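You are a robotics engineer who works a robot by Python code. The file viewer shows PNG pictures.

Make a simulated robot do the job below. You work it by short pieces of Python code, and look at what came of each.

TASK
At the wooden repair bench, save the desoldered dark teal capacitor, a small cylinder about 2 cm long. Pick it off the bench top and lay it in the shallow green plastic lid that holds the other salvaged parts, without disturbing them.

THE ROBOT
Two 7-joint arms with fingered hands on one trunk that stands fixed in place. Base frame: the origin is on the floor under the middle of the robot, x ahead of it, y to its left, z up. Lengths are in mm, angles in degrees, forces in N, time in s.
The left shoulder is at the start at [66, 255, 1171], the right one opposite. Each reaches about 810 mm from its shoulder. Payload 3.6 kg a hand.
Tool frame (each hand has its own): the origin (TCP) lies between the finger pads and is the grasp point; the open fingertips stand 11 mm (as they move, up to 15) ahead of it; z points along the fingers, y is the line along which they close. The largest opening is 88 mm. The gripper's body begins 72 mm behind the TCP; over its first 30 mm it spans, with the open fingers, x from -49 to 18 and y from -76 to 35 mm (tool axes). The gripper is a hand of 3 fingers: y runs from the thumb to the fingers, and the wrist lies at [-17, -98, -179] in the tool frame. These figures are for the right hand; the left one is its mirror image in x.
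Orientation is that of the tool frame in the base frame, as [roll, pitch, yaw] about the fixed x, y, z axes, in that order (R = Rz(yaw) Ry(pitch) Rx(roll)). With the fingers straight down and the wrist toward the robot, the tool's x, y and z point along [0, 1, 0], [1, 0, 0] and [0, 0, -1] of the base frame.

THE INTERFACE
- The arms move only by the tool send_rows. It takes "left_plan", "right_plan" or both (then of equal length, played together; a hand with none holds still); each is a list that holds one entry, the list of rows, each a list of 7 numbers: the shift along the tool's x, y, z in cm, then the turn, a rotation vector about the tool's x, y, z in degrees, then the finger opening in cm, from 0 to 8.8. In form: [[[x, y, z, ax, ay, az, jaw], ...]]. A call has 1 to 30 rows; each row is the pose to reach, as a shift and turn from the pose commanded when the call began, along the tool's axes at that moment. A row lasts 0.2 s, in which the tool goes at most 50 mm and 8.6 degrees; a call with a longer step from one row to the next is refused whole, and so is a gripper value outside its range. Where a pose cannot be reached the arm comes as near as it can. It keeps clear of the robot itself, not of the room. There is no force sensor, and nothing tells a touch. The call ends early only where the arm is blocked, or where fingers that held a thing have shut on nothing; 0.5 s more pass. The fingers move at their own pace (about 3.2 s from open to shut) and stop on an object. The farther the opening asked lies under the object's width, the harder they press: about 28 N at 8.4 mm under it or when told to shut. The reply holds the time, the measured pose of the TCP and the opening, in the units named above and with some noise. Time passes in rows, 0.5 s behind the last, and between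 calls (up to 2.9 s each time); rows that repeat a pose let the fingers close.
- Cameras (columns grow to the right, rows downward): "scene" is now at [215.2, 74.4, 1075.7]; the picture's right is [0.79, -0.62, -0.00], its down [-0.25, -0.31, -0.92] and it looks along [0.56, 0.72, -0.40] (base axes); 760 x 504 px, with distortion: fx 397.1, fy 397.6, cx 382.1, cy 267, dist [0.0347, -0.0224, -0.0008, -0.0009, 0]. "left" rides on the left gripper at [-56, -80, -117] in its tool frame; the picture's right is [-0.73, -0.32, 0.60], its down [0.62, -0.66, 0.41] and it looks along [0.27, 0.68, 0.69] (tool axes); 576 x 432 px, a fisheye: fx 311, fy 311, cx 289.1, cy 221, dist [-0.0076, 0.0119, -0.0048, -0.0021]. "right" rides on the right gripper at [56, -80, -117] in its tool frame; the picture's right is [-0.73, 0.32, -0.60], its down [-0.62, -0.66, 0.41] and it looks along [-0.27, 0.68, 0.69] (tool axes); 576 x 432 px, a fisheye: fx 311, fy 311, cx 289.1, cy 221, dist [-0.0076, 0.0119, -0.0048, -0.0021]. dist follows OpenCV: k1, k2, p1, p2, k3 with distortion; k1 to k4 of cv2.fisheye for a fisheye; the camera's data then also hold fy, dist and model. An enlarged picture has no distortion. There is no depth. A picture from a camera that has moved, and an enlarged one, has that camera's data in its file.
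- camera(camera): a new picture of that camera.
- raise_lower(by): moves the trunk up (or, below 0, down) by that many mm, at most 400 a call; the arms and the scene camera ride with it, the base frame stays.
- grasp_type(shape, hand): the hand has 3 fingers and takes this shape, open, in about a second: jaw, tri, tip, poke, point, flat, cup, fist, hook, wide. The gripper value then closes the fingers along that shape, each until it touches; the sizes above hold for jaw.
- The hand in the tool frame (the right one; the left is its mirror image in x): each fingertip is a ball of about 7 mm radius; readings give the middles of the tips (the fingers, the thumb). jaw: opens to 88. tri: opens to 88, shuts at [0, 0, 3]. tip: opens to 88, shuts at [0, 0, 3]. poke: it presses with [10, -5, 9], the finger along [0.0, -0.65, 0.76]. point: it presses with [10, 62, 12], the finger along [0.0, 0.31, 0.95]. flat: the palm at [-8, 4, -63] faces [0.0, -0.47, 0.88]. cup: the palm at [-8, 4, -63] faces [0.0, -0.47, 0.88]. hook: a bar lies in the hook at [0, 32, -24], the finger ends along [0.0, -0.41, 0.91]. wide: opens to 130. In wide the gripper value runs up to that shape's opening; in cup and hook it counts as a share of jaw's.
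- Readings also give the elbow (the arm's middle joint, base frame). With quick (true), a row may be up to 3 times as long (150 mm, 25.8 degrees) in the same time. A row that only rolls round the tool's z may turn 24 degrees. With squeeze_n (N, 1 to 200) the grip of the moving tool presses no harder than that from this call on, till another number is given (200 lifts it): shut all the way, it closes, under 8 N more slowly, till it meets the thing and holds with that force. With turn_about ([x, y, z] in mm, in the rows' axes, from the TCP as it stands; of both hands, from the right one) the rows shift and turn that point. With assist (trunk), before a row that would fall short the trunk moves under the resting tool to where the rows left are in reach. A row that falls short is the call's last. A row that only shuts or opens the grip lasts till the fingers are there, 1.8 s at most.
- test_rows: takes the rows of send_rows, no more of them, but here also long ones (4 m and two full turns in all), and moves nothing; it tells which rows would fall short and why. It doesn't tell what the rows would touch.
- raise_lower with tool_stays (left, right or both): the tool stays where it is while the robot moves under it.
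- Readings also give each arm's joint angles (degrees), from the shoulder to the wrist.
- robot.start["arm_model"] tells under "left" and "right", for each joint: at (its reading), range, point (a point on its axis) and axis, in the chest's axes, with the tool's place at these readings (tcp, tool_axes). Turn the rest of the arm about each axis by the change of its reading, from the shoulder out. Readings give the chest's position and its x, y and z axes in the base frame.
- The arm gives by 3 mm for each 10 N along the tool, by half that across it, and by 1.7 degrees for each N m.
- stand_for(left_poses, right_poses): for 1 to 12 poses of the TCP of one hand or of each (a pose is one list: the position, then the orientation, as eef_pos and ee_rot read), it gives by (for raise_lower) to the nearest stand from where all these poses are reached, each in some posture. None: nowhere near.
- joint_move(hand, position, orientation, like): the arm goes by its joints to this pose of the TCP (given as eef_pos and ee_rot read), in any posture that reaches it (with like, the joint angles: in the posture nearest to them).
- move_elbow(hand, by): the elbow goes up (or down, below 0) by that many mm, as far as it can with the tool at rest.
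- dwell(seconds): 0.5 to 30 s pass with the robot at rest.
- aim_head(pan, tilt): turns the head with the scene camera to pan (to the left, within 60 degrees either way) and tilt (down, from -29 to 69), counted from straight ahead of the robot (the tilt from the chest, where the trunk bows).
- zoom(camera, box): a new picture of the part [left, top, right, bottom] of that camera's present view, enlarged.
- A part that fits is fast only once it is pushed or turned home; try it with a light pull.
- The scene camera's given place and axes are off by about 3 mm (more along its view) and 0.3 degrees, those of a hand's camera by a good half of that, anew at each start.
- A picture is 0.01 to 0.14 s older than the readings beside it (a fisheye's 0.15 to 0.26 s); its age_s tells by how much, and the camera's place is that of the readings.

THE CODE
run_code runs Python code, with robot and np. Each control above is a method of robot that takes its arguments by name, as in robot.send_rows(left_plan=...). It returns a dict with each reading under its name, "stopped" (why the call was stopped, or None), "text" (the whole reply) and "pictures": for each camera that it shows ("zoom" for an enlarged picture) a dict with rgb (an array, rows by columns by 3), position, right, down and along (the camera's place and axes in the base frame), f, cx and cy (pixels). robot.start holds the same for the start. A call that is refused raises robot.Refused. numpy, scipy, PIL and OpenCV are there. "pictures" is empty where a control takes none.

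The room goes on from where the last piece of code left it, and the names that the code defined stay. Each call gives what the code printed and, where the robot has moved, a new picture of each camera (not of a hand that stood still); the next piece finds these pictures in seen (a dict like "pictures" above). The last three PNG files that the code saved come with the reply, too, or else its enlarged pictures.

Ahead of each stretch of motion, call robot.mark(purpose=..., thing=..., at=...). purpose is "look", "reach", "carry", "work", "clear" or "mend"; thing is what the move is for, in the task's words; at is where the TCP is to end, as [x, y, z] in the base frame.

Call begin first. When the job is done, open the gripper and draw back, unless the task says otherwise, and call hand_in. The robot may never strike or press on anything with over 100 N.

Request:
begin()

```text
The code runs in /workdir/runs/start0.
clock: 0.0
left_eef_pos: [324.3, 465.9, 1080.9]
left_ee_rot: [-179.9, 0.1, 90.0]
left_opening: 87.8
left_shape: jaw
left_fingertips: [[-9.5, 50.9, 2.7], [9.9, 51.0, 2.7], [-0.5, -50.7, 1.2]]
left_joint angles: [-15.1, 62.7, 64.2, 133.5, 81.5, -101.0, 18.5]
left_elbow: [32.6, 544.0, 1053.9]
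right_eef_pos: [500.1, 6.0, 1078.3]
right_ee_rot: [-179.9, 0.1, 89.9]
right_opening: 87.6
right_shape: jaw
right_fingertips: [[10.7, 51.0, 3.2], [-9.8, 50.9, 2.5], [0.5, -51.0, 1.4]]
right_joint angles: [113.8, 13.6, -92.3, 102.3, -110.6, 87.5, -90.4]
right_elbow: [361.0, -299.1, 1256.6]
trunk travel left (down, up): [-314.0, 443.0]
chest position: [49.3, 1.0, 1172.6]
chest axes: [[0.9926, 0.0, -0.1211], [-0.0002, 1.0, -0.0013], [0.1211, 0.0013, 0.9926]]
head pan, tilt: [52.0, 23.4]
at 0 s; pictures: scene, right, left
```

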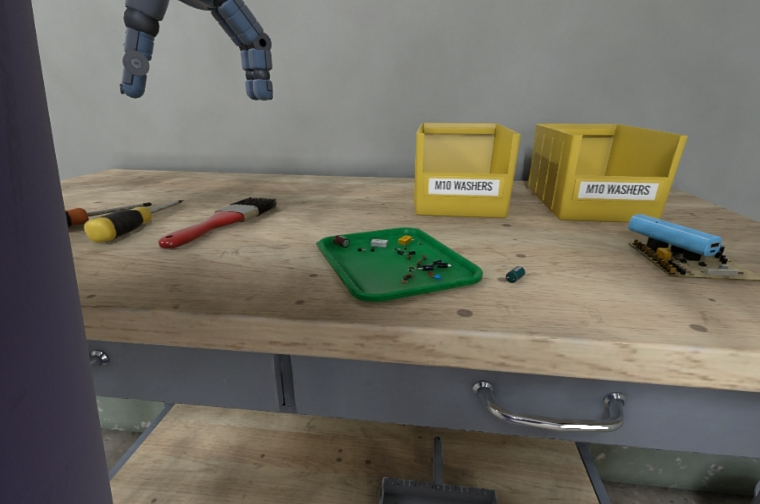

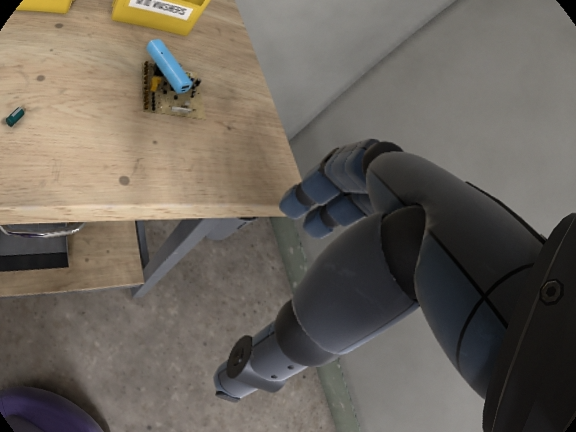

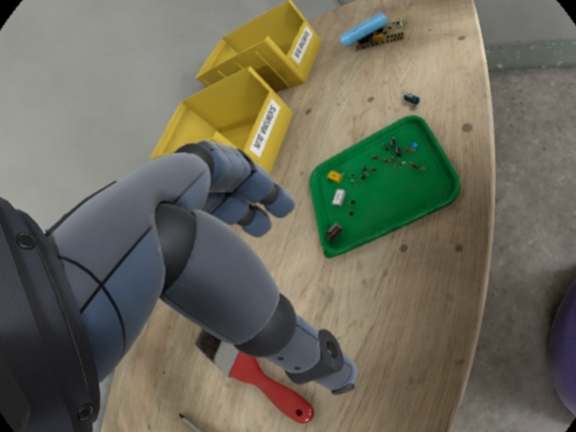

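```python
s=robot.start
print(s.keys())
for k,v in s['pictures'].items():
    print(k,{a:(b if a!='rgb' else b.shape) for a,b in v.items()})
print(s['arm_model'])
from PIL import Image
z1=robot.zoom(camera='scene',box=[470,240,560,300]); 
print(z1['text']); print({a:(b if a!='rgb' else b.shape) for a,b in z1['pictures']['zoom'].items()})
z2=robot.zoom(camera='scene',box=[300,200,540,320])
z3=robot.zoom(camera='left',box=[372,70,452,130])
```

```text
dict_keys(['stopped', 'text', 'clock', 'left_eef_pos', 'left_ee_rot', 'left_opening', 'left_shape', 'left_fingertips', 'left_joint angles', 'left_elbow', 'right_eef_pos', 'right_ee_rot', 'right_opening', 'right_shape', 'right_fingertips', 'right_joint angles', 'right_elbow', 'trunk travel left (down, up)', 'chest position', 'chest axes', 'head pan, tilt', 'pictures', 'arm_model'])
scene {'position': array([ 215.2,   74.4, 1075.7]), 'right': array([ 0.7884, -0.6152, -0.0014]), 'down': array([-0.2469, -0.3144, -0.9166]), 'along': array([ 0.5634,  0.723 , -0.3998]), 'f': 397.1, 'cx': 382.1, 'cy': 267.0, 'fy': 397.6, 'dist': array([ 0.0347, -0.0224, -0.0008, -0.0009,  0.    ]), 'model': 'radial', 'age_s': 0.094, 'rgb': (504, 760, 3)}
right {'position': array([ 420.6,   62.6, 1195.2]), 'right': array([ 0.3176, -0.7346,  0.5995]), 'down': array([-0.666 , -0.6229, -0.4103]), 'along': array([ 0.6749, -0.2689, -0.6872]), 'f': 311.0, 'cx': 289.1, 'cy': 221.0, 'fy': 311.0, 'dist': array([-0.0076,  0.0119, -0.0048, -0.0021]), 'model': 'fisheye', 'age_s': 0.251, 'rgb': (432, 576, 3)}
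left {'position': array([ 245.4,  409.5, 1198.5]), 'right': array([-0.3187, -0.7355, -0.5977]), 'down': array([-0.666 ,  0.6225, -0.411 ]), 'along': array([ 0.6745,  0.2671, -0.6883]), 'f': 311.0, 'cx': 289.1, 'cy': 221.0, 'fy': 311.0, 'dist': array([-0.0076,  0.0119, -0.0048, -0.0021]), 'model': 'fisheye', 'age_s': 0.185, 'rgb': (432, 576, 3)}
{'left': {'at': [-15.13, 62.66, 64.21, 133.54, 81.51, -101.01, 18.54], 'range': [[-66.0, 170.0], [-23.0, 147.0], [-147.0, 147.0], [2.0, 144.0], [-164.0, 164.0], [-115.0, 115.0], [-172.0, 172.0]], 'point': [[16.7, 185.1, 0.8], [16.7, 253.1, 0.9], [5.5, 336.3, -40.5], [-2.1, 542.5, -117.9], [57.4, 540.7, -41.7], [162.4, 479.4, 111.8], [200.6, 479.5, 72.3]], 'axis': [[0.0002, -1.0, -0.0013], [0.9661, 0.0005, -0.2584], [0.1188, -0.8889, 0.4425], [0.77, -0.1989, -0.6062], [-0.5363, 0.3131, -0.7839], [-0.2282, -0.9479, -0.2224], [-0.6953, -0.0012, 0.7187]], 'slides': [False, False, False, False, False, False, False], 'tcp': [281.5, 462.9, -53.8], 'tool_axes': [[-0.0002, 1.0, 0.0015], [0.9924, 0.0001, 0.1227], [0.1227, 0.0015, -0.9924]]}, 'right': {'at': [113.77, 13.58, -92.25, 102.34, -110.62, 87.5, -90.4], 'range': [[-66.0, 170.0], [-23.0, 147.0], [-147.0, 147.0], [2.0, 144.0], [-164.0, 164.0], [-115.0, 115.0], [-172.0, 172.0]], 'point': [[16.7, -188.1, 0.3], [16.7, -256.1, 0.2], [99.9, -278.1, 37.1], [300.7, -301.1, 124.9], [330.7, -209.7, 134.2], [337.5, -14.1, 129.2], [375.7, -14.0, 89.7]], 'axis': [[0.0002, -1.0, -0.0013], [0.4055, 0.0012, -0.9141], [0.8886, -0.2351, 0.3939], [-0.3968, 0.037, 0.9172], [0.035, 0.9991, -0.0252], [-0.7188, 0.0076, -0.6952], [0.6952, 0.0013, -0.7188]], 'slides': [False, False, False, False, False, False, False], 'tcp': [456.5, 3.0, -36.3], 'tool_axes': [[-0.0004, 1.0, 0.0014], [0.9924, 0.0002, 0.1227],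 [0.1227, 0.0015, -0.9924]]}}
8.43 times; it has an f, cx and cy of its own
{'position': array([ 215.2,   74.4, 1075.7]), 'right': array([ 0.7884, -0.6152, -0.0014]), 'down': array([-0.2469, -0.3144, -0.9166]), 'along': array([ 0.5634,  0.723 , -0.3998]), 'f': 3347.9, 'cx': -736.9, 'cy': 226.6, 'age_s': 0.094, 'rgb': (505, 760, 3)}
at 0 s; pictures: 002_zoom.png, 003_zoom.png, 004_zoom.png
```

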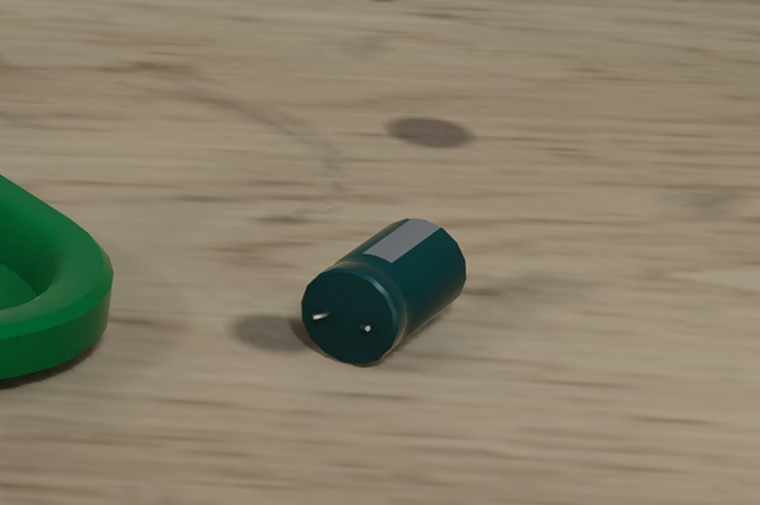

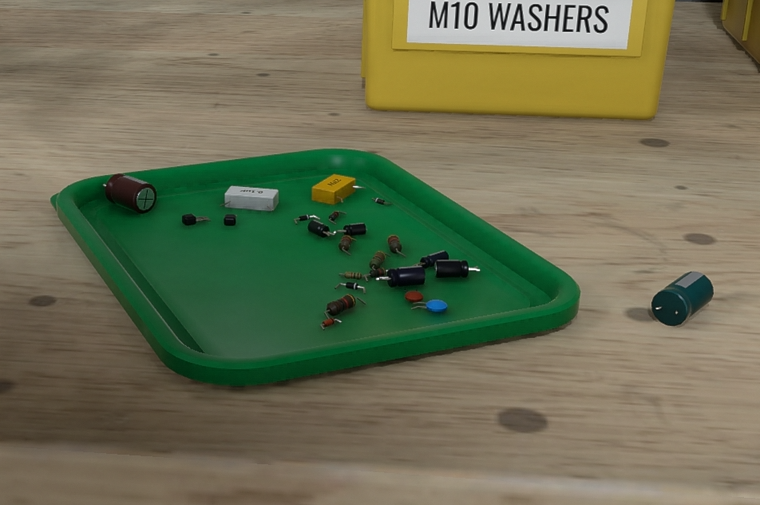

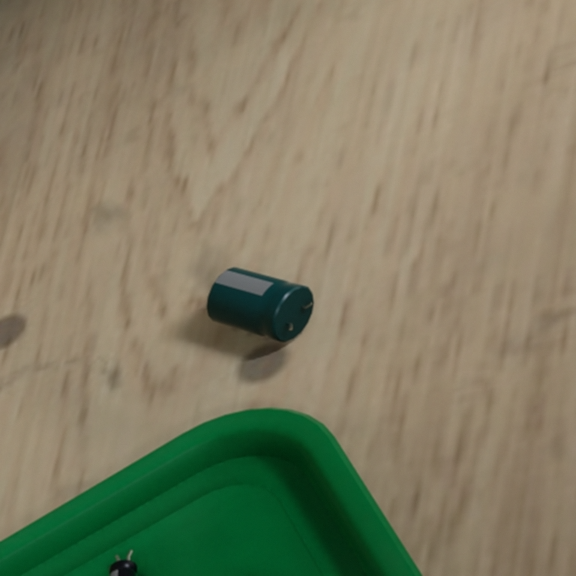

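```python
z4=robot.zoom(camera='right',box=[0,86,60,146])
z5=robot.zoom(camera='left',box=[300,100,470,270])
for z in (z3,z4,z5):
    print(z['text']); print({a:(b if a!='rgb' else b.shape) for a,b in z['pictures']['zoom'].items()})
```

```text
5.21 times; it has an f, cx and cy of its own
{'position': array([ 245.4,  409.5, 1198.5]), 'right': array([-0.3187, -0.7355, -0.5977]), 'down': array([-0.666 ,  0.6225, -0.411 ]), 'along': array([ 0.6745,  0.2671, -0.6883]), 'f': 1619.6, 'cx': -456.1, 'cy': 1016.5, 'age_s': 0.185, 'rgb': (576, 576, 3)}
3.24 times; it has an f, cx and cy of its own
{'position': array([ 420.6,   62.6, 1195.2]), 'right': array([ 0.3176, -0.7346,  0.5995]), 'down': array([-0.666 , -0.6229, -0.4103]), 'along': array([ 0.6749, -0.2689, -0.6872]), 'f': 1006.4, 'cx': 1515.1, 'cy': 795.5, 'age_s': 0.251, 'rgb': (576, 576, 3)}
2.78 times; it has an f, cx and cy of its own
{'position': array([ 245.4,  409.5, 1198.5]), 'right': array([-0.3187, -0.7355, -0.5977]), 'down': array([-0.666 ,  0.6225, -0.411 ]), 'along': array([ 0.6745,  0.2671, -0.6883]), 'f': 864.7, 'cx': -30.7, 'cy': 412.8, 'age_s': 0.185, 'rgb': (576, 576, 3)}
at 0 s; pictures: 005_zoom.png, 006_zoom.png
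```

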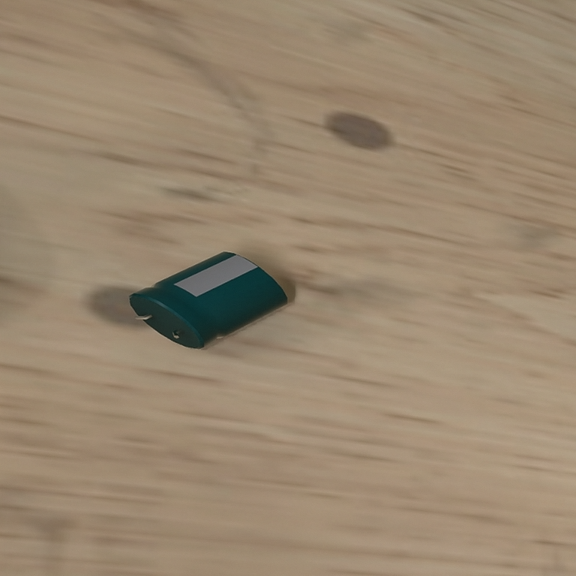

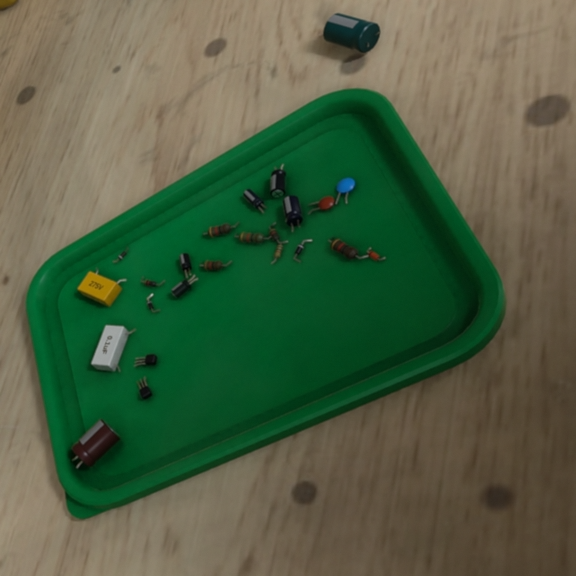

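```python
import cv2
from scipy.spatial.transform import Rotation as Rot
def P(z): return z['pictures']['zoom'] if 'pictures' in z else z
def ray(p,uv):
    p=P(p)
    if 'model' in p and p.get('dist') is not None:
        K=np.array([[p['f'],0,p['cx']],[0,p['fy'],p['cy']],[0,0,1.]])
        pt=np.array([[uv]],float)
        if p['model']=='fisheye': x,y=cv2.fisheye.undistortPoints(pt,K,np.array(p['dist'],float))[0,0]
        else: x,y=cv2.undistortPoints(pt,K,np.array(p['dist'],float))[0,0]
    else:
        x=(uv[0]-p['cx'])/p['f']; y=(uv[1]-p['cy'])/p['f']
    d=x*np.array(p['right'])+y*np.array(p['down'])+np.array(p['along'])
    return np.array(p['position'],float),d/np.linalg.norm(d)
def tri(*obs):
    A=np.zeros((3,3));b=np.zeros(3);rs=[ray(*o) for o in obs]
    for o,d in rs:
        M=np.eye(3)-np.outer(d,d);A+=M;b+=M@o
    X=np.linalg.solve(A,b)
    return X.round(1),[round(float(np.linalg.norm(np.cross(X-o,d))),1) for o,d in rs]
def onz(p,uv,z):
    o,d=ray(p,uv); return o+d*(z-o[2])/d[2]
def proj(p,X):
    p=P(p);X=np.atleast_2d(X)-p['position']
    c=np.stack([X@p['right'],X@p['down'],X@p['along']],1)
    if 'model' in p and p.get('dist') is not None:
        K=np.array([[p['f'],0,p['cx']],[0,p['fy'],p['cy']],[0,0,1.]])
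        if p['model']=='fisheye': return cv2.fisheye.projectPoints(c[None],np.zeros(3),np.zeros(3),K,np.array(p['dist'],float))[0][0]
        return cv2.projectPoints(c,np.zeros(3),np.zeros(3),K,np.array(p['dist'],float))[0][:,0]
    return np.stack([c[:,0]/c[:,2]*p['f']+p['cx'],c[:,1]/c[:,2]*p['f']+p['cy']],1)
for n,a,b,c in [('nl',(363,253),(262,295),(174,284)),('nr',(392,262),(272,283),(196,296)),('fl',(409,220),(217,281),(237,255)),('fr',(441,227),(228,270),(258,266)),('face',(350,315),(294,314),(165,320))]:
    print(n,tri((z1,a),(z3,b),(z4,c)),tri((z3,b),(z4,c)))
print('knot',tri((z1,(429,132)),(z4,(357,131)),(z5,(215,47))),tri((z4,(357,131)),(z5,(215,47))))
print('knot',tri((z2,(522,420)),(z5,(548,110))))
print('knot',tri((z2,(41,301)),(z5,(304,492))))
print('knot',tri((z2,(654,143)),(z5,(26,95))))
print('blue',tri((z2,(436,305)),(z5,(346,186))))
print('red',tri((z2,(414,296)),(z5,(326,204))))
print('yel',tri((z2,(333,183)),(z5,(97,286))))
print('t1',tri((z2,(230,219)),(z5,(151,360))))
print('t2',tri((z2,(189,219)),(z5,(145,393))))
print('res',tri((z2,(328,323)),(z5,(374,255))))
```

```text
nl (array([550.5, 286.5, 912.8]), [3.4, 2.2, 2.4]) (array([549.2, 286.4, 916.6]), [0.1, 0.1])
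nr (array([551.4, 283. , 912.5]), [3.3, 2.3, 2.3]) (array([550.1, 283. , 916.3]), [0.1, 0.1])
fl (array([564.3, 289.1, 912.7]), [3.6, 2.3, 2.5]) (array([563. , 288.8, 916.7]), [0.2, 0.2])
fr (array([565.2, 285.5, 912.6]), [3.3, 2.0, 2.6]) (array([563.9, 285.4, 916.4]), [0.3, 0.3])
face (array([545.1, 283.9, 907. ]), [3.4, 2.1, 2.6]) (array([543.9, 283.9, 910.9]), [0.2, 0.2])
knot (array([618.8, 321.9, 900.8]), [3.7, 2.7, 2.3]) (array([616.9, 321.5, 905.1]), [0.2, 0.2])
knot (array([462.7, 270.4, 899.1]), [2.4, 2.4])
knot (array([395.7, 422.3, 899.4]), [2.6, 2.6])
knot (array([708.2, 405.3, 898.4]), [2.7, 2.7])
blue (array([492.8, 334.2, 902.4]), [2.2, 2.2])
red (array([492.5, 344.2, 902.1]), [2.1, 2.1])
yel (array([537.8, 437.4, 906.4]), [2.4, 2.4])
t1 (array([485.8, 437.9, 902.7]), [2.1, 2.1])
t2 (array([473.9, 448.2, 902.5]), [2.2, 2.2])
res (array([457.5, 347.1, 901.6]), [2.5, 2.5])
at 0 s; pictures: none, as the robot has not moved
```

```python
from PIL import ImageDraw
def ortho(p,z,x0,x1,y0,y1,sc=4,name='o.png',marks=()):
    xs=np.arange(x1,x0,-1/sc); ys=np.arange(y1,y0,-1/sc)
    X,Y=np.meshgrid(xs,ys,indexing='ij')
    uv=proj(p,np.stack([X.ravel(),Y.ravel(),np.full(X.size,z)],1)).reshape(*X.shape,2).astype(np.float32)
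    im=Image.fromarray(cv2.remap(np.ascontiguousarray(P(p)['rgb']),uv[...,0].copy(),uv[...,1].copy(),cv2.INTER_CUBIC))
    d=ImageDraw.Draw(im,'RGBA')
    for x in range(int(np.ceil(x0/20)*20),int(x1)+1,20):
        d.line([(0,(x1-x)*sc),(im.width,(x1-x)*sc)],fill=(255,255,255,70)); d.text((2,(x1-x)*sc),str(x),fill=(255,255,0,255))
    for y in range(int(np.ceil(y0/20)*20),int(y1)+1,20):
        d.line([((y1-y)*sc,0),((y1-y)*sc,im.height)],fill=(255,255,255,70)); d.text(((y1-y)*sc+2,12),str(y),fill=(255,255,0,255))
    for (x,y,r) in marks:
        d.ellipse([(y1-y-r)*sc,(x1-x-r)*sc,(y1-y+r)*sc,(x1-x+r)*sc],outline=(255,0,0,255))
    im.save(name)
ortho(z5,905,400,600,260,500,name='map.png')
z6=robot.zoom(camera='left',box=[200,150,320,270])
Image.fromarray(P(z6)['rgb']).save('f.png')
z7=robot.zoom(camera='scene',box=[100,0,290,120])
Image.fromarray(P(z7)['rgb']).save('g.png')
```

```text
at 0 s; pictures: map.png, f.png, g.png
```

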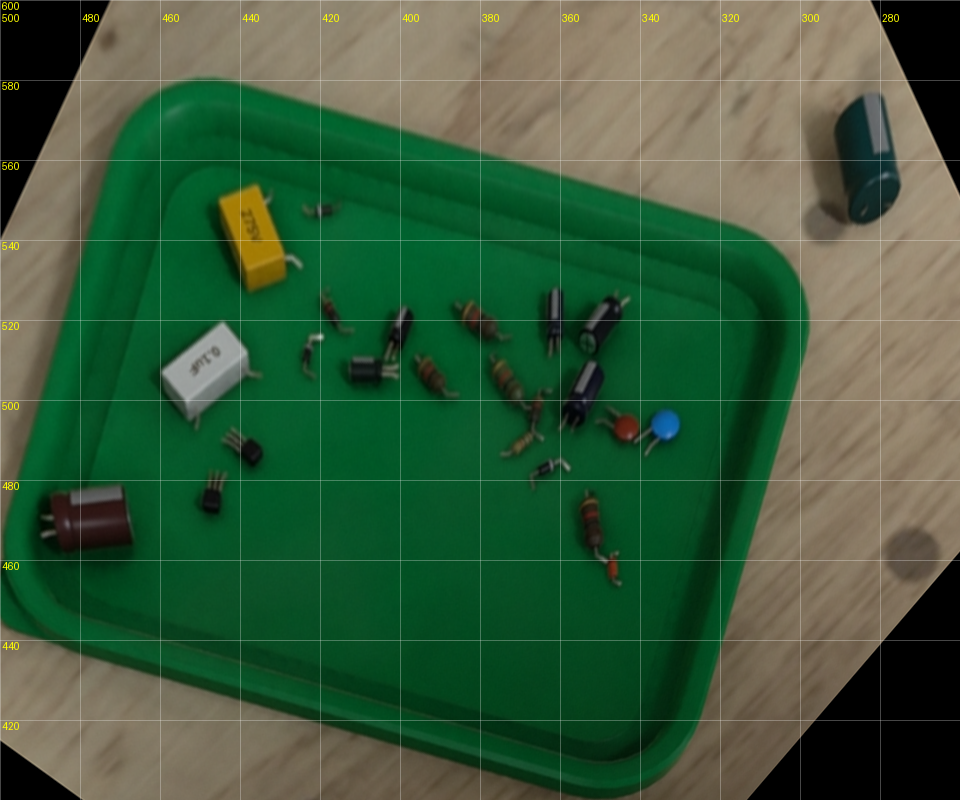

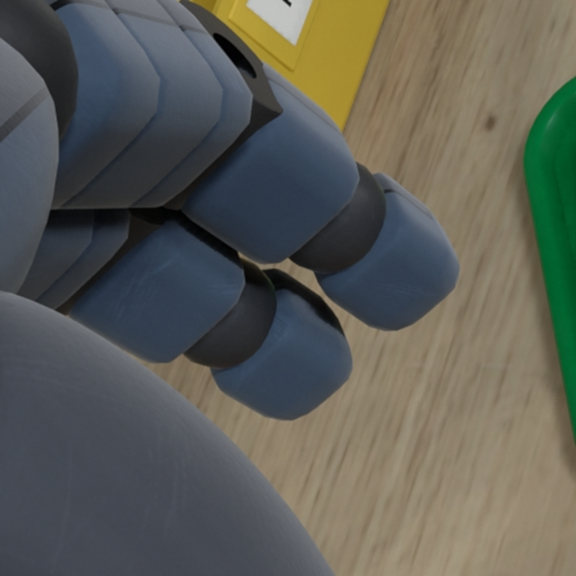

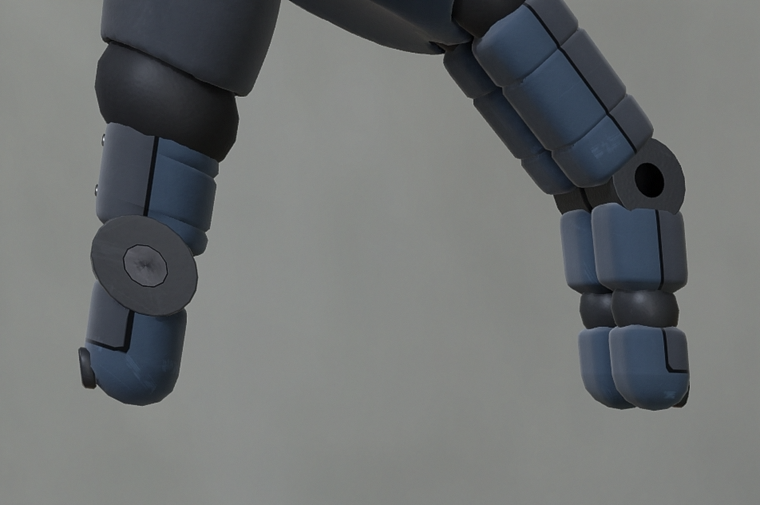

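```python
print('bin',onz(z2,(367,108),899),onz(z2,(657,118),899))
def RR(rpy): return Rot.from_euler('xyz',rpy,degrees=True)
cmd_p=np.array(s['left_eef_pos']); cmd_R=RR(s['left_ee_rot'])
def rows_for(poses,p0,R0):
    out=[]
    for p,R,j in poses:
        out.append([*map(float,R0.inv().apply(np.array(p)-p0)/10),*map(float,(R0.inv()*R).as_rotvec(degrees=True)),float(j)/10])
    return out
def ease(t): return t*t*(3-2*t)
hover=np.array([553.9,285.6,950.]); Rg=RR([180,0,10])
N=16
poses=[]
for i in range(1,N+1):
    u=ease(i/N)
    p=cmd_p+(hover-cmd_p)*np.array([u,u,u**1.7])
    R=cmd_R*Rot.from_rotvec((cmd_R.inv()*Rg).as_rotvec()*u)
    poses.append((p,R,88+(28-88)*min(1,i/(N-3))))
rows=rows_for(poses,cmd_p,cmd_R)
print(robot.test_rows(left_plan=[rows])['text'])
ext=poses+[([553.9,285.6,914],Rg,28),([553.9,285.6,960],Rg,10),([462,398,960],RR([180,0,0]),10),([462,398,916],RR([180,0,0]),10),([450,410,1030],RR([180,0,0]),30)]
print(robot.test_rows(left_plan=[rows_for(ext,cmd_p,cmd_R)])['text'])
```

```text
bin [634.71436675 525.33620418 899.        ] [734.12556    424.68477443 899.        ]
every row is in reach
left fingertips at the last pose, as now bent (base frame): [[552.0, 233.0, 950.0], [572.0, 236.0, 950.0], [544.0, 335.0, 952.0]]
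every row is in reach
left fingertips at the last pose, as now bent (base frame): [[439.0, 358.0, 1030.0], [459.0, 358.0, 1030.0], [449.0, 460.0, 1032.0]]
at 0 s; pictures: scene
```

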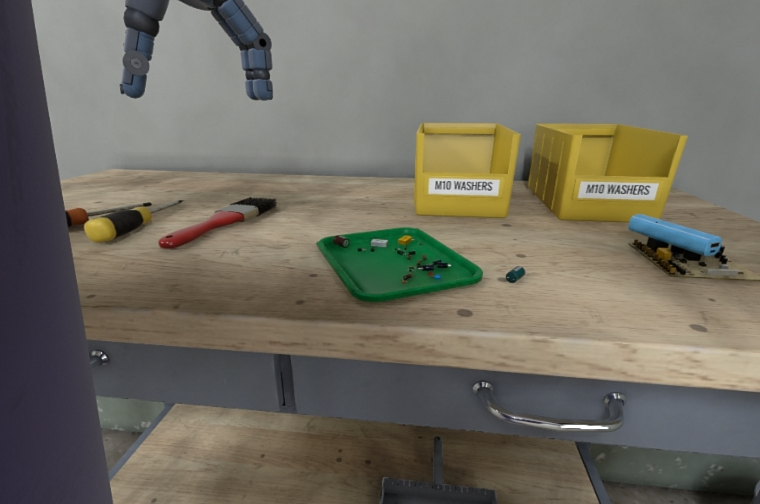

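```python
robot.mark(purpose='reach',thing='dark teal capacitor',at=[553.9,285.6,914])
r=robot.send_rows(left_plan=[rows])
print(r['text'])
cmd_p=hover.copy(); cmd_R=Rg
h1=robot.zoom(camera='scene',box=[450,200,580,300])
pl=robot.camera(camera='left')['pictures']['left']
c=proj(pl,[553.9,285.6,925])[0]; print(c)
h2=robot.zoom(camera='left',box=[int(c[0]-70),int(c[1]-70),int(c[0]+70),int(c[1]+70)])
for z in (h1,h2): print({a:(b if a!='rgb' else b.shape) for a,b in P(z).items()})
```

```text
clock: 4.2
left_eef_pos: [552.1, 283.7, 952.6]
left_ee_rot: [-180.0, 0.1, 9.8]
left_opening: 27.9
left_shape: jaw
left_fingertips: [[-9.4, 21.9, 4.5], [9.9, 20.5, 5.1], [-0.2, -21.7, 2.1]]
left_joint angles: [-65.6, 132.3, 53.8, 78.7, 144.8, -54.1, -74.3]
left_elbow: [284.8, 468.8, 1221.3]
right_eef_pos: [500.1, 5.5, 1078.1]
right_ee_rot: [-179.9, 0.1, 89.9]
right_opening: 87.6
right_shape: jaw
right_fingertips: [[10.7, 51.0, 3.2], [-9.8, 50.9, 2.5], [0.5, -51.0, 1.4]]
right_joint angles: [113.9, 13.6, -92.2, 102.5, -110.5, 87.7, -90.3]
right_elbow: [361.6, -298.7, 1258.1]
left joints allow a turn about the tool's z of: [30.0, -50.0]
trunk travel left (down, up): [-314.0, 443.0]
chest position: [49.9, 1.0, 1171.6]
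chest axes: [[0.9925, -0.0002, -0.1222], [0.0, 1.0, -0.0009], [0.1222, 0.0009, 0.9925]]
head pan, tilt: [52.0, 23.4]
[322.1594427 296.5224631]
{'position': array([ 216.3,   74. , 1075.3]), 'right': array([ 0.7883, -0.6153, -0.0023]), 'down': array([-0.2479, -0.3141, -0.9165]), 'along': array([ 0.5632,  0.723 , -0.4001]), 'f': 2008.2, 'cx': -289.2, 'cy': 337.8, 'age_s': 0.092, 'rgb': (505, 760, 3)}
{'position': array([ 483.8,  354.6, 1068.8]), 'right': array([-0.7796,  0.1876, -0.5974]), 'down': array([ 0.4996,  0.7616, -0.4128]), 'along': array([ 0.3775, -0.6203, -0.6875]), 'f': 1130.9, 'cx': 150.1, 'cy': -18.4, 'age_s': 0.183, 'rgb': (576, 576, 3)}
at 4 s; pictures: scene, left, 013_zoom.png, 015_zoom.png
```

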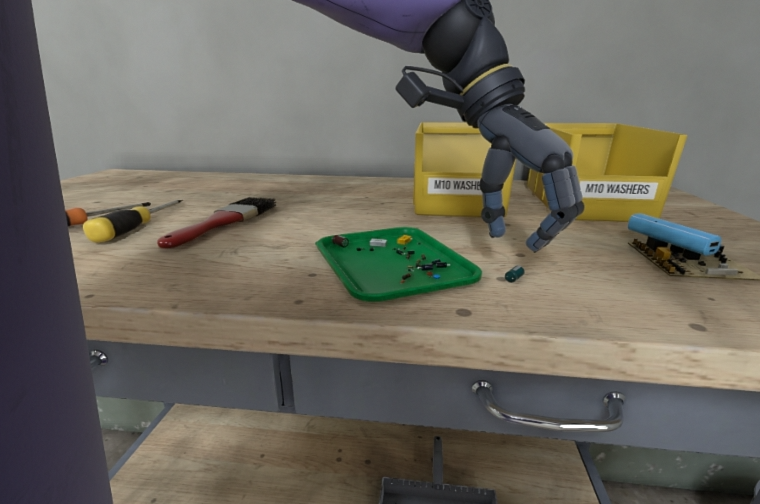

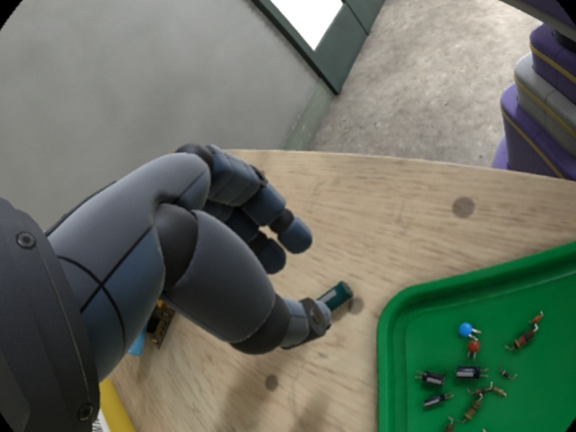

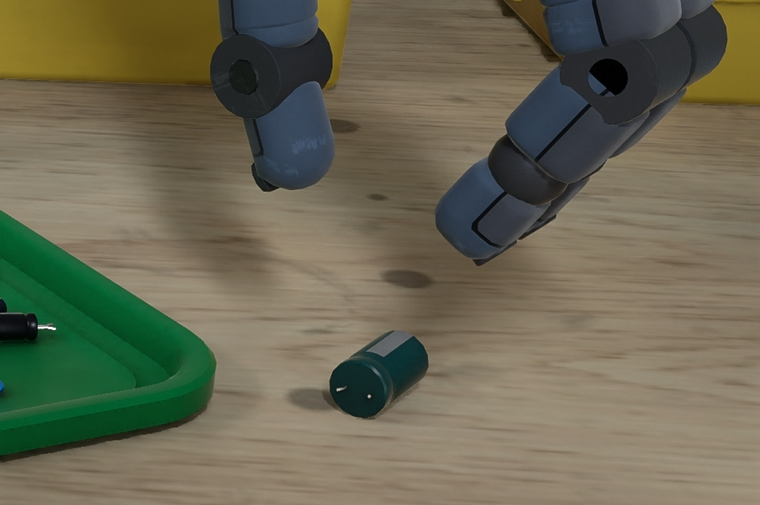

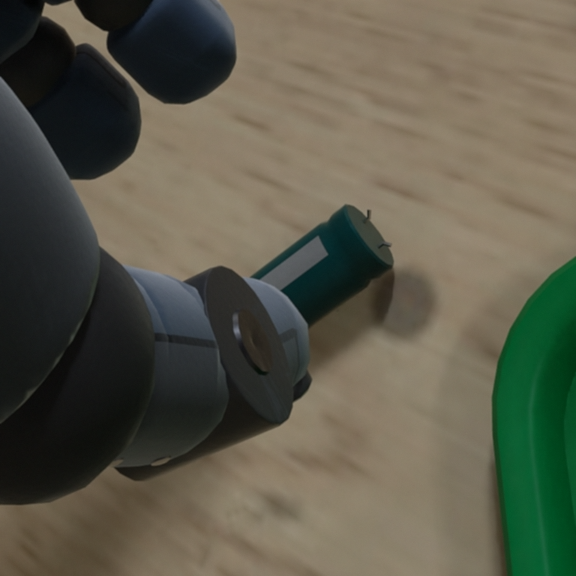

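```python
print('nl',tri((z3,(262,295)),(h2,(328,254))),tri((z3,(262,295)),(h2,(328,254)),(z4,(174,284))))
print('nr',tri((z3,(272,283)),(h2,(318,236))),tri((z3,(272,283)),(h2,(318,236)),(z4,(196,296))))
print('face',tri((z3,(294,314)),(h2,(371,234))))
h3=robot.zoom(camera='left',box=[430,175,500,245])
h4=robot.zoom(camera='left',box=[400,290,560,430])
h5=robot.zoom(camera='left',box=[230,190,350,400])
def tips(r):
    return np.array(r['left_eef_pos'])+RR(r['left_ee_rot']).apply(np.array(r['left_fingertips']))
print(tips(r))
def draw(z,pts,name,rad=7):
    p=P(z); im=Image.fromarray(p['rgb']); d=ImageDraw.Draw(im)
    for X in pts:
        u,v=proj(p,X)[0]; rr=rad*p['f']/((X-p['position'])@p['along'])
        d.ellipse([u-rr,v-rr,u+rr,v+rr],outline='red'); d.ellipse([u-1,v-1,u+1,v+1],fill='red'); print(name,round(u),round(v),round(rr))
    im.save(name)
draw(h1,tips(r),'a.png'); draw(h5,tips(r),'b.png')
a,b=P(h3)['rgb'],P(h4)['rgb']; print(a.shape,b.shape)
Image.fromarray(np.hstack([a,b])).save('c.png')
```

```text
nl (array([547.6, 286.2, 918.5]), [1.0, 1.0]) (array([548.5, 285.7, 917.5]), [1.0, 1.0, 0.4])
nr (array([548.1, 283. , 918.8]), [1.0, 1.0]) (array([549.3, 282.3, 917.3]), [1.1, 1.1, 0.3])
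face (array([542.3, 283.6, 912.6]), [1.0, 1.0])
[[546.55702852 260.51826335 948.11641294]
 [565.33604678 265.18269449 947.48272902]
 [548.20576088 305.0486857  950.50035226]]
a.png 499 209 38
a.png 532 185 36
a.png 306 137 35
b.png 310 120 32
b.png 250 178 31
b.png 347 317 39
(576, 576, 3) (576, 576, 3)
at 4 s; pictures: a.png, b.png, c.png
```

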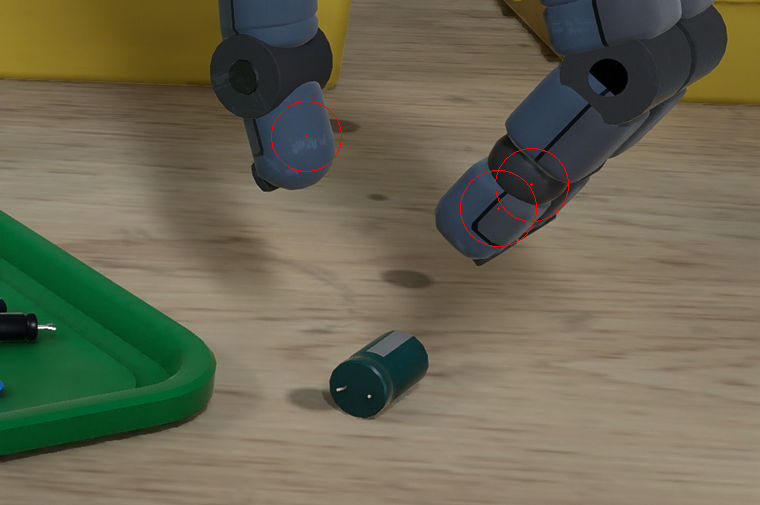

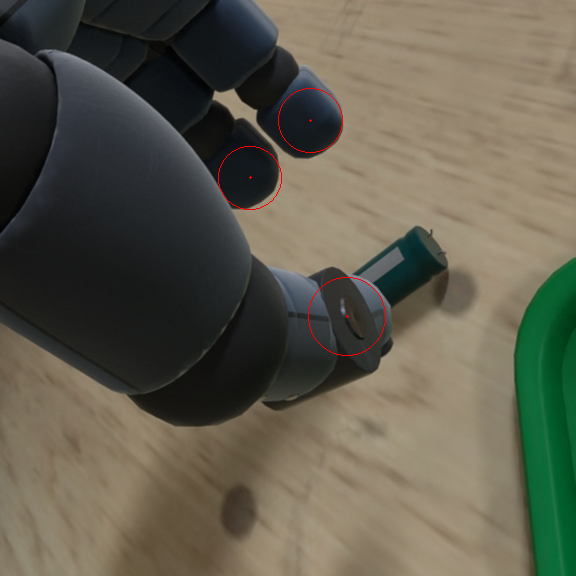

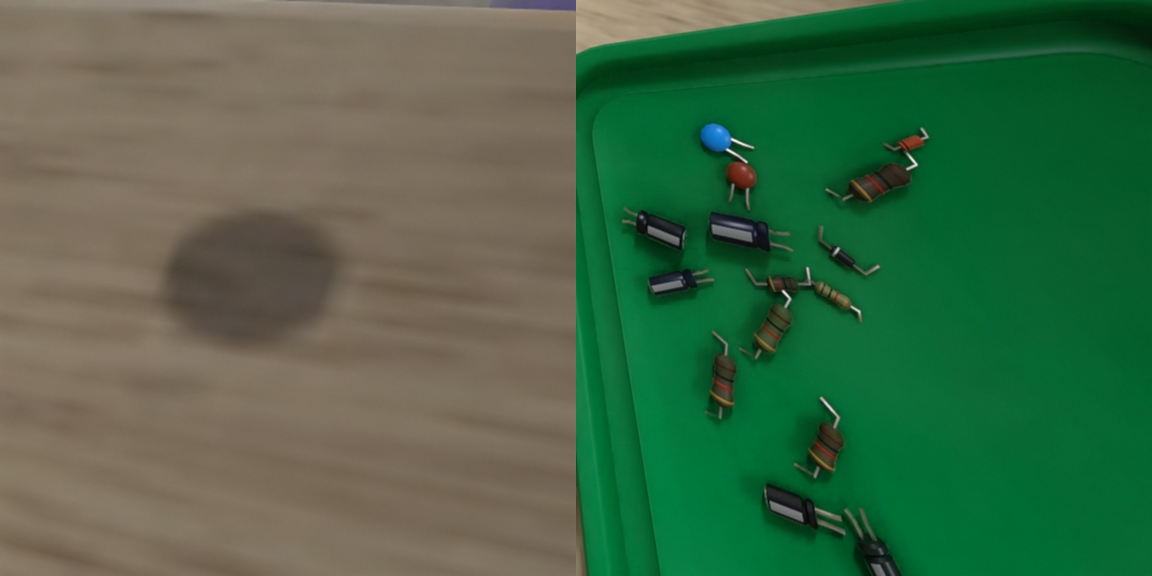

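```python
from scipy.optimize import least_squares
obs={
'nl':[('s',z1,(363,253)),('l',z3,(262,295)),('r',z4,(174,284)),('l',h2,(328,254)),('s',h1,(367,351))],
'nr':[('s',z1,(392,262)),('l',z3,(272,283)),('r',z4,(196,296)),('l',h2,(318,236)),('s',h1,(385,357))],
'fl':[('s',z1,(409,220)),('l',z3,(217,281)),('r',z4,(237,255))],
'fr':[('s',z1,(441,227)),('l',z3,(228,270)),('r',z4,(258,266))],
'face':[('s',z1,(345,318)),('l',z3,(294,314)),('r',z4,(165,320)),('l',h2,(371,234))],
'kA':[('s',z1,(429,132)),('r',z4,(357,131)),('l',z5,(215,47)),('l',h5,(239,511)),('s',h1,(407,279))],
'kB':[('s',z2,(522,420)),('l',z5,(548,110)),('l',h3,(252,278))],
'kC':[('s',z2,(41,301)),('l',z5,(304,492))],
'kD':[('s',z2,(654,143)),('l',z5,(26,95))],
'blue':[('s',z2,(436,305)),('l',z5,(346,186)),('l',h4,(139,137))],
'red':[('s',z2,(414,296)),('l',z5,(326,204)),('l',h4,(165,175))],
'res':[('s',z2,(328,323)),('l',z5,(374,255)),('l',h4,(335,143))]}
t0=tips(s);t1=tips(r)
ctrl=[('s',z7,(139,366),t0[2]),('s',z7,(650,371),t0[0]),('s',z7,(617,371),t0[1]),('s',h1,(295,152),t1[2]),('s',h1,(473,222),t1[0]),('l',h5,(307,122),t1[0]),('l',h5,(246,175),t1[1])]
names=list(obs); ci={'s':0,'l':1,'r':2}
def cray(x,c,z,uv):
    p=P(z);o,d=ray(p,uv);B=np.stack([p['right'],p['down'],p['along']],1);e=x[6*ci[c]:6*ci[c]+6]
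    return o+B@e[:3],Rot.from_rotvec(B@e[3:],degrees=True).apply(d)
def solve():
    global names
    names=list(obs)
    def res(x):
        out=[x[0:3]/[2,2,3.5],x[3:6]/0.25,x[6:9]/[1.2,1.2,2],x[9:12]/0.15,x[12:15]/[1.2,1.2,2],x[15:18]/0.15]
        for i,n in enumerate(names):
            X=x[19+3*i:22+3*i]
            for c,z,uv in obs[n]:
                o,d=cray(x,c,z,uv);out.append(np.cross(X-o,d)/0.6)
            if n[0]=='k': out.append([(X[2]-x[18])/0.3])
        for c,z,uv,X in ctrl:
            o,d=cray(x,c,z,uv);out.append(np.cross(X-o,d)/1.0)
        return np.concatenate(out)
    x0=np.concatenate([np.zeros(18),[904]]+[tri(*[(z,uv) for c,z,uv in obs[n]])[0] for n in names])
    so=least_squares(res,x0);x=so.x;sd=np.sqrt(np.diag(np.linalg.inv(so.jac.T@so.jac)))
    print('cost',so.cost,x[:18].reshape(3,6).round(2),'bench',x[18],sd[18])
    for i,n in enumerate(names): print(n,x[19+3*i:22+3*i].round(1),sd[19+3*i:22+3*i].round(1))
    for c,z,uv,X in ctrl:
        o,d=cray(x,c,z,uv);print(c,uv,((o+d*((X-o)@d))-X).round(1))
    return x
xs_=solve()
for i in range(4):
    q=robot.camera(camera='left'); print(q['pictures']['left']['position'], q.get('left_eef_pos'))
```

```text
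cost 15.081219523481334 [[ 0.56 -1.05 -1.85  0.14  0.11 -0.25]
 [ 0.14  0.73 -1.42 -0.06  0.17  0.15]
 [ 0.14  1.67  2.42 -0.13  0.09 -0.12]] bench 900.8711114223322 0.7425741062283601
nl [549.9 284.1 912.9] [0.7 0.5 0.8]
nr [550.8 280.6 912.7] [0.7 0.5 0.8]
fl [563.7 286.8 912.9] [0.9 0.6 0.9]
fr [564.6 283.2 912.8] [0.9 0.6 0.9]
face [544.4 281.7 907. ] [0.7 0.5 0.8]
kA [618.2 319.5 900.9] [0.9 0.6 0.8]
kB [461.1 269.5 900.8] [0.6 0.5 0.7]
kC [394.7 421.5 900.9] [0.6 0.7 0.8]
kD [705.4 403.3 900.9] [1.6 0.9 0.8]
blue [491.5 333.  904. ] [0.6 0.5 0.9]
red [491.  342.9 903.8] [0.6 0.5 0.9]
res [456.1 346.1 903.2] [0.6 0.5 0.8]
s (139, 366) [ 1.  -0.2 -0.5]
s (650, 371) [ 0.4 -0.2  0.8]
s (617, 371) [ 0.3 -0.1  0.9]
s (295, 152) [-0.3  0.3 -0.3]
s (473, 222) [-1.3  2.3 -0. ]
l (307, 122) [ 0.7  1.1 -0.5]
l (246, 175) [0.5 0.3 0.1]
[ 483.8  354.6 1068.8] None
[ 483.8  354.6 1068.8] None
[ 483.8  354.6 1068.8] None
[ 483.8  354.6 1068.8] None
at 4 s; pictures: none, as the robot has not moved
```

```python
def cur(r): return np.array(r['left_eef_pos']),RR(r['left_ee_rot'])
def line(p0,R0,p1,R1,j0,j1,N):
    out=[]
    for i in range(1,N+1):
        u=ease(i/N); out.append((p0+(np.array(p1)-p0)*u,R0*Rot.from_rotvec((R0.inv()*R1).as_rotvec()*u),j0+(j1-j0)*i/N))
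    return out
def brief(r): print({k:r[k] for k in ('stopped','clock','left_eef_pos','left_ee_rot','left_opening','left_fingertips','left_joint angles')}); print(tips(r).round(1))
p0,R0=cur(r)
Rg=RR([180,0,11])*Rot.from_rotvec([-5,0,0],degrees=True)
pg=np.array([554.1,283.4,913.0])
rows=rows_for(line(p0,R0,pg,Rg,28,28,6),p0,R0)
t=robot.test_rows(left_plan=[rows])['text'];print(t)
if 'every row' in t:
    r=robot.send_rows(left_plan=[rows]);brief(r)
    g1=robot.zoom(camera='scene',box=[460,230,580,310])
    g2=robot.zoom(camera='left',box=[235,210,355,330])
```

```text
every row is in reach
left fingertips at the last pose, as now bent (base frame): [[550.0, 262.0, 911.0], [569.0, 265.0, 911.0], [551.0, 306.0, 909.0]]
{'stopped': None, 'clock': 5.9, 'left_eef_pos': [556.7, 285.5, 914.2], 'left_ee_rot': [175.1, -0.4, 11.3], 'left_opening': 27.9, 'left_fingertips': [[-9.4, 21.9, 4.5], [9.9, 20.5, 5.1], [0.3, -22.0, 2.7]], 'left_joint angles': [-65.9, 135.1, 42.6, 76.4, 162.9, -47.4, -89.7]}
[[551.9 261.9 911.5]
 [570.5 267.  910.9]
 [552.8 306.8 909.6]]
at 6 s; pictures: scene, left, 026_zoom.png, 027_zoom.png
```

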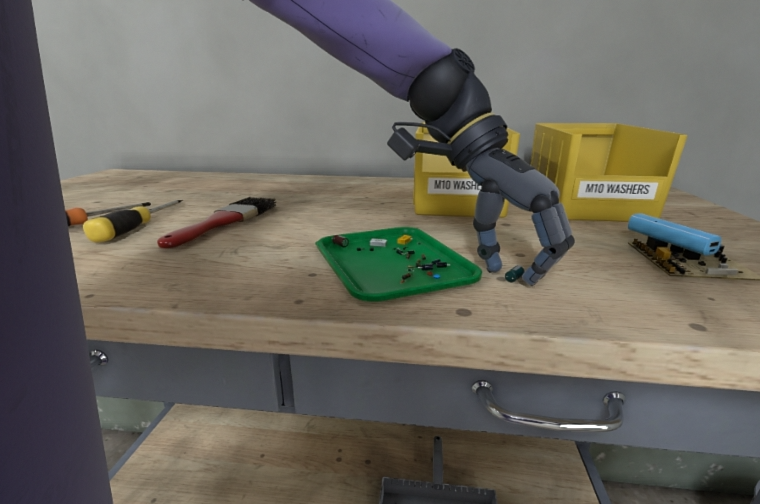

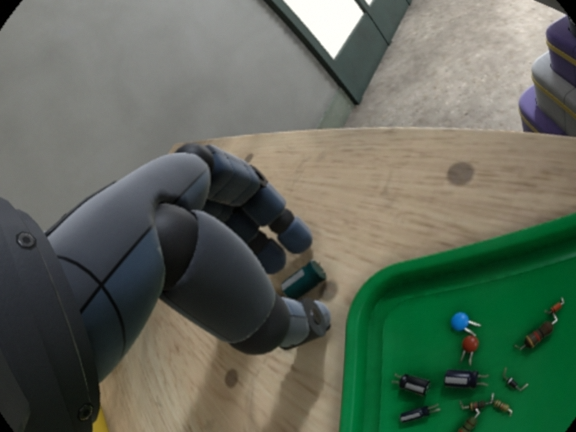

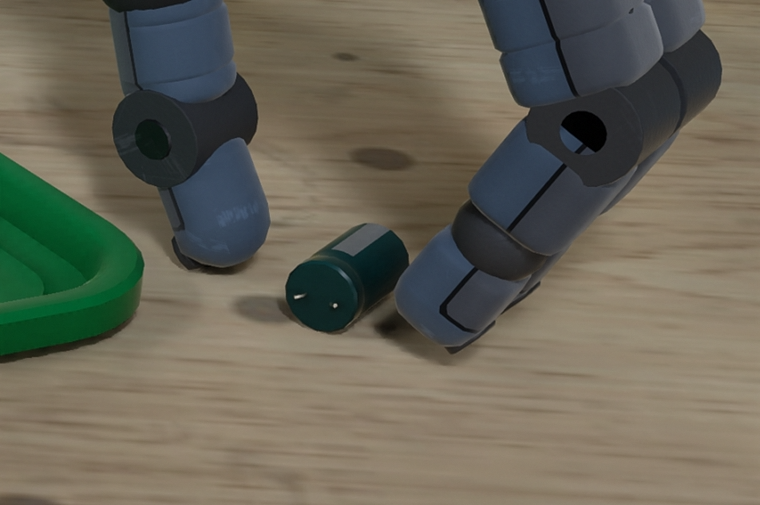

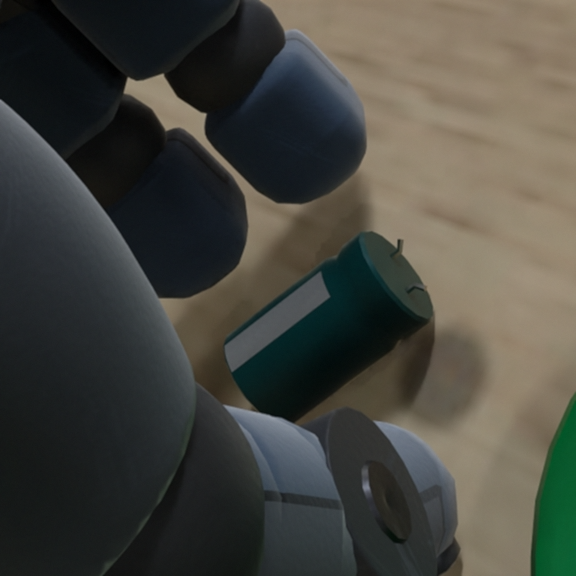

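```python
obs['nl']+=[('l',g2,(330,296)),('s',g1,(332,249))]
obs['nr']+=[('l',g2,(320,272)),('s',g1,(354,255))]
obs['fl']+=[('l',g2,(232,371))]
obs['fr']+=[('l',g2,(224,346))]
obs['face']+=[('l',g2,(400,277))]
g3=robot.zoom(camera='left',box=[200,340,270,410]); g4=robot.zoom(camera='left',box=[425,140,495,210])
t2=tips(r)
ctrl+=[('s',g1,(223,222),t2[2]),('s',g1,(443,298),t2[0])]
xs_=solve()
p0,R0=cur(r)
for n in ('nl','nr','fl','fr','face'):
    i=names.index(n);X=xs_[19+3*i:22+3*i]
    c,z,uv=[o for o in obs[n] if o[1] is g2][0]
    o,d=cray(xs_,c,z,uv);Y=o+d*(X[2]-o[2])/d[2]
    print(n,R0.inv().apply(X-p0).round(1),R0.inv().apply(Y-p0).round(1))
g5=robot.zoom(camera='right',box=[0,80,70,150])
g6=robot.zoom(camera='scene',box=[478,250,548,296])
draw(g5,t2,'a.png');Image.fromarray(P(g6)['rgb']).save('b.png')
Image.fromarray(np.hstack([P(g3)['rgb'],P(g4)['rgb']])).save('c.png')
```

```text
cost 24.373357884881326 [[ 0.51 -0.91 -2.4   0.14  0.14 -0.24]
 [ 0.21  0.54 -1.41 -0.07  0.11  0.18]
 [ 0.34  1.46  2.98 -0.13  0.11 -0.1 ]] bench 900.5609100402736 0.6216556779242085
nl [550.8 284.2 912.5] [0.6 0.4 0.6]
nr [551.6 280.6 912.3] [0.6 0.4 0.6]
fl [565.  287.  912.2] [0.7 0.5 0.7]
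fr [565.9 283.4 912.1] [0.7 0.5 0.7]
face [545.3 281.8 906.4] [0.6 0.5 0.7]
kA [618.9 319.4 900.6] [0.9 0.6 0.6]
kB [461.4 269.4 900.6] [0.5 0.5 0.6]
kC [395.  421.7 900.5] [0.6 0.7 0.7]
kD [706.4 403.5 900.6] [1.5 0.9 0.7]
blue [491.7 333.  903.8] [0.6 0.5 0.8]
red [491.2 342.9 903.6] [0.6 0.5 0.8]
res [456.3 346.1 903.1] [0.6 0.5 0.8]
s (139, 366) [ 1.  -0.1 -0.4]
s (650, 371) [ 0.5 -0.2  0.9]
s (617, 371) [ 0.4 -0.1  1. ]
s (295, 152) [-0.1 -0.  -0.4]
s (473, 222) [-1.2  1.9 -0.1]
l (307, 122) [ 0.7  1.  -0.3]
l (246, 175) [0.5 0.2 0.2]
s (223, 222) [-0.1 -0.2 -0.5]
s (443, 298) [-1.   1.5 -0.2]
nl [-6.1  0.   1.7] [-5.5 -0.5  1.7]
nr [-5.9  3.6  2.2] [-5.4  3.2  2.2]
fl [ 8.4 -0.   2. ] [ 9.  -0.1  2. ]
fr [8.6 3.6 2.5] [9.1 3.5 2.5]
face [-12.    0.7   7.8] [-11.4   0.1   7.8]
a.png 287 372 27
a.png 345 333 26
a.png 102 242 28
at 6 s; pictures: a.png, b.png, c.png
```

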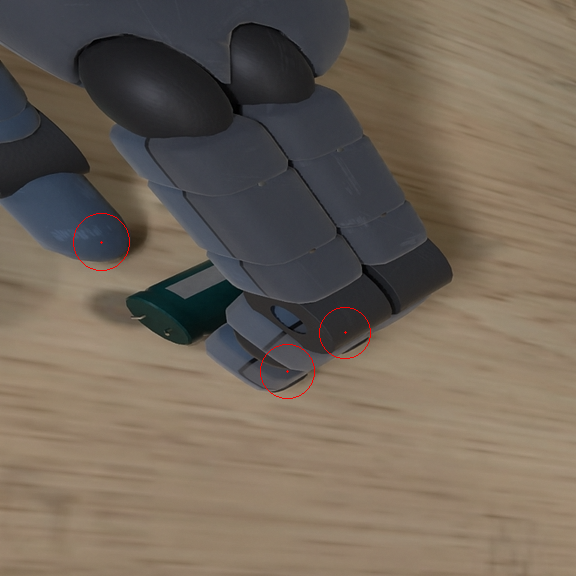

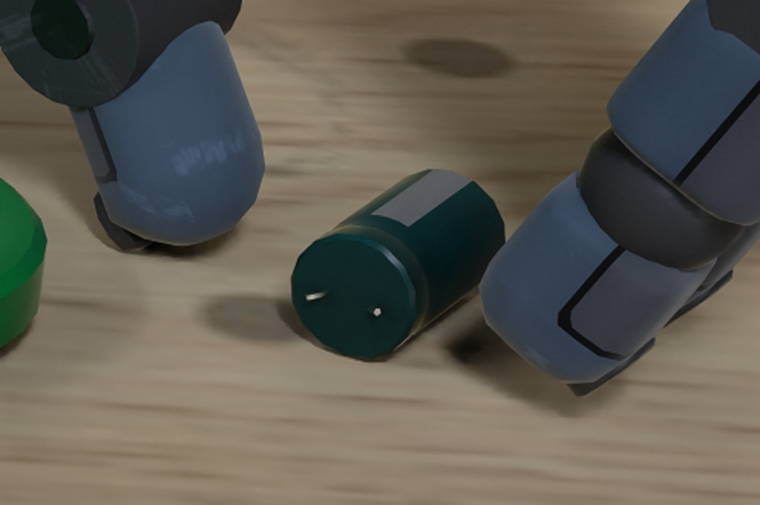

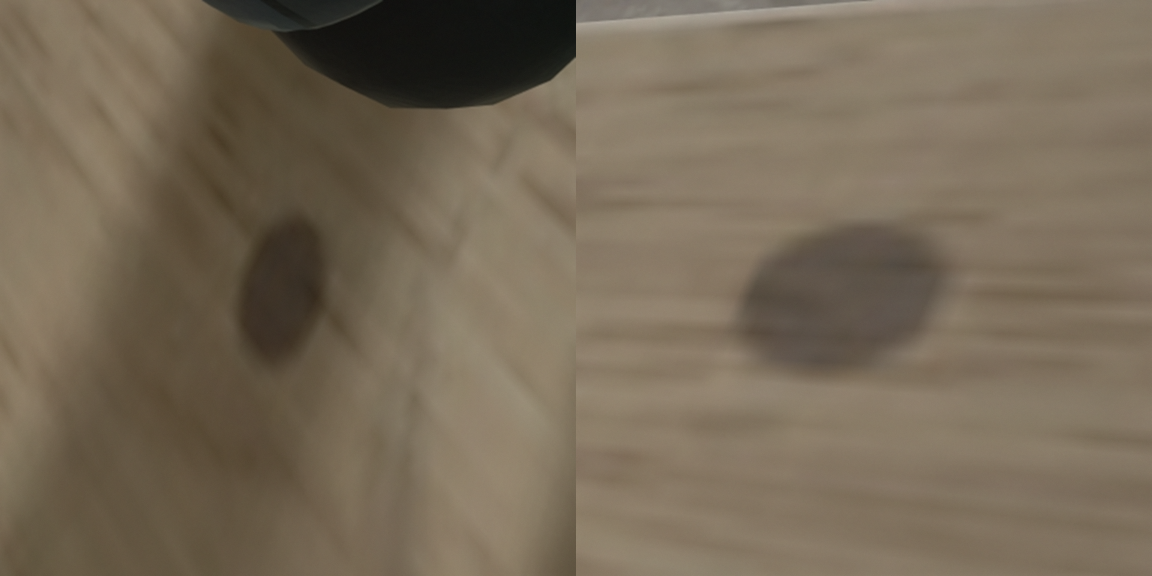

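```python
r=robot.send_rows(left_plan=[[[-0.11,0,0,0,0,0,2.2],[-0.11,0,0,0,0,0,0]]],squeeze_n=8);brief(r);print(r['text'][:200])
k1=robot.zoom(camera='scene',box=[478,250,548,296])
k2=robot.zoom(camera='left',box=[235,210,355,330])
```

```text
{'stopped': None, 'clock': 8.4, 'left_eef_pos': [556.0, 284.8, 912.4], 'left_ee_rot': [175.2, -0.1, 11.3], 'left_opening': 10.5, 'left_fingertips': [[-10.3, 9.9, 2.9], [10.6, 9.9, 3.3], [0.1, -13.2, 2.2]], 'left_joint angles': [-65.8, 134.9, 42.6, 76.9, 162.8, -47.1, -89.6]}
[[547.9 272.9 910.3]
 [568.4 276.9 910. ]
 [553.6 297.5 909.1]]
clock: 8.4
left_eef_pos: [556.0, 284.8, 912.4]
left_ee_rot: [175.2, -0.1, 11.3]
left_opening: 10.5
left_shape: jaw
left_fingertips: [[-10.3, 9.9, 2.9], [10.6, 9.9, 3.3], [0.1, -13.2, 2.2]]
left_joint
at 8 s; pictures: scene, left, 034_zoom.png, 035_zoom.png
```

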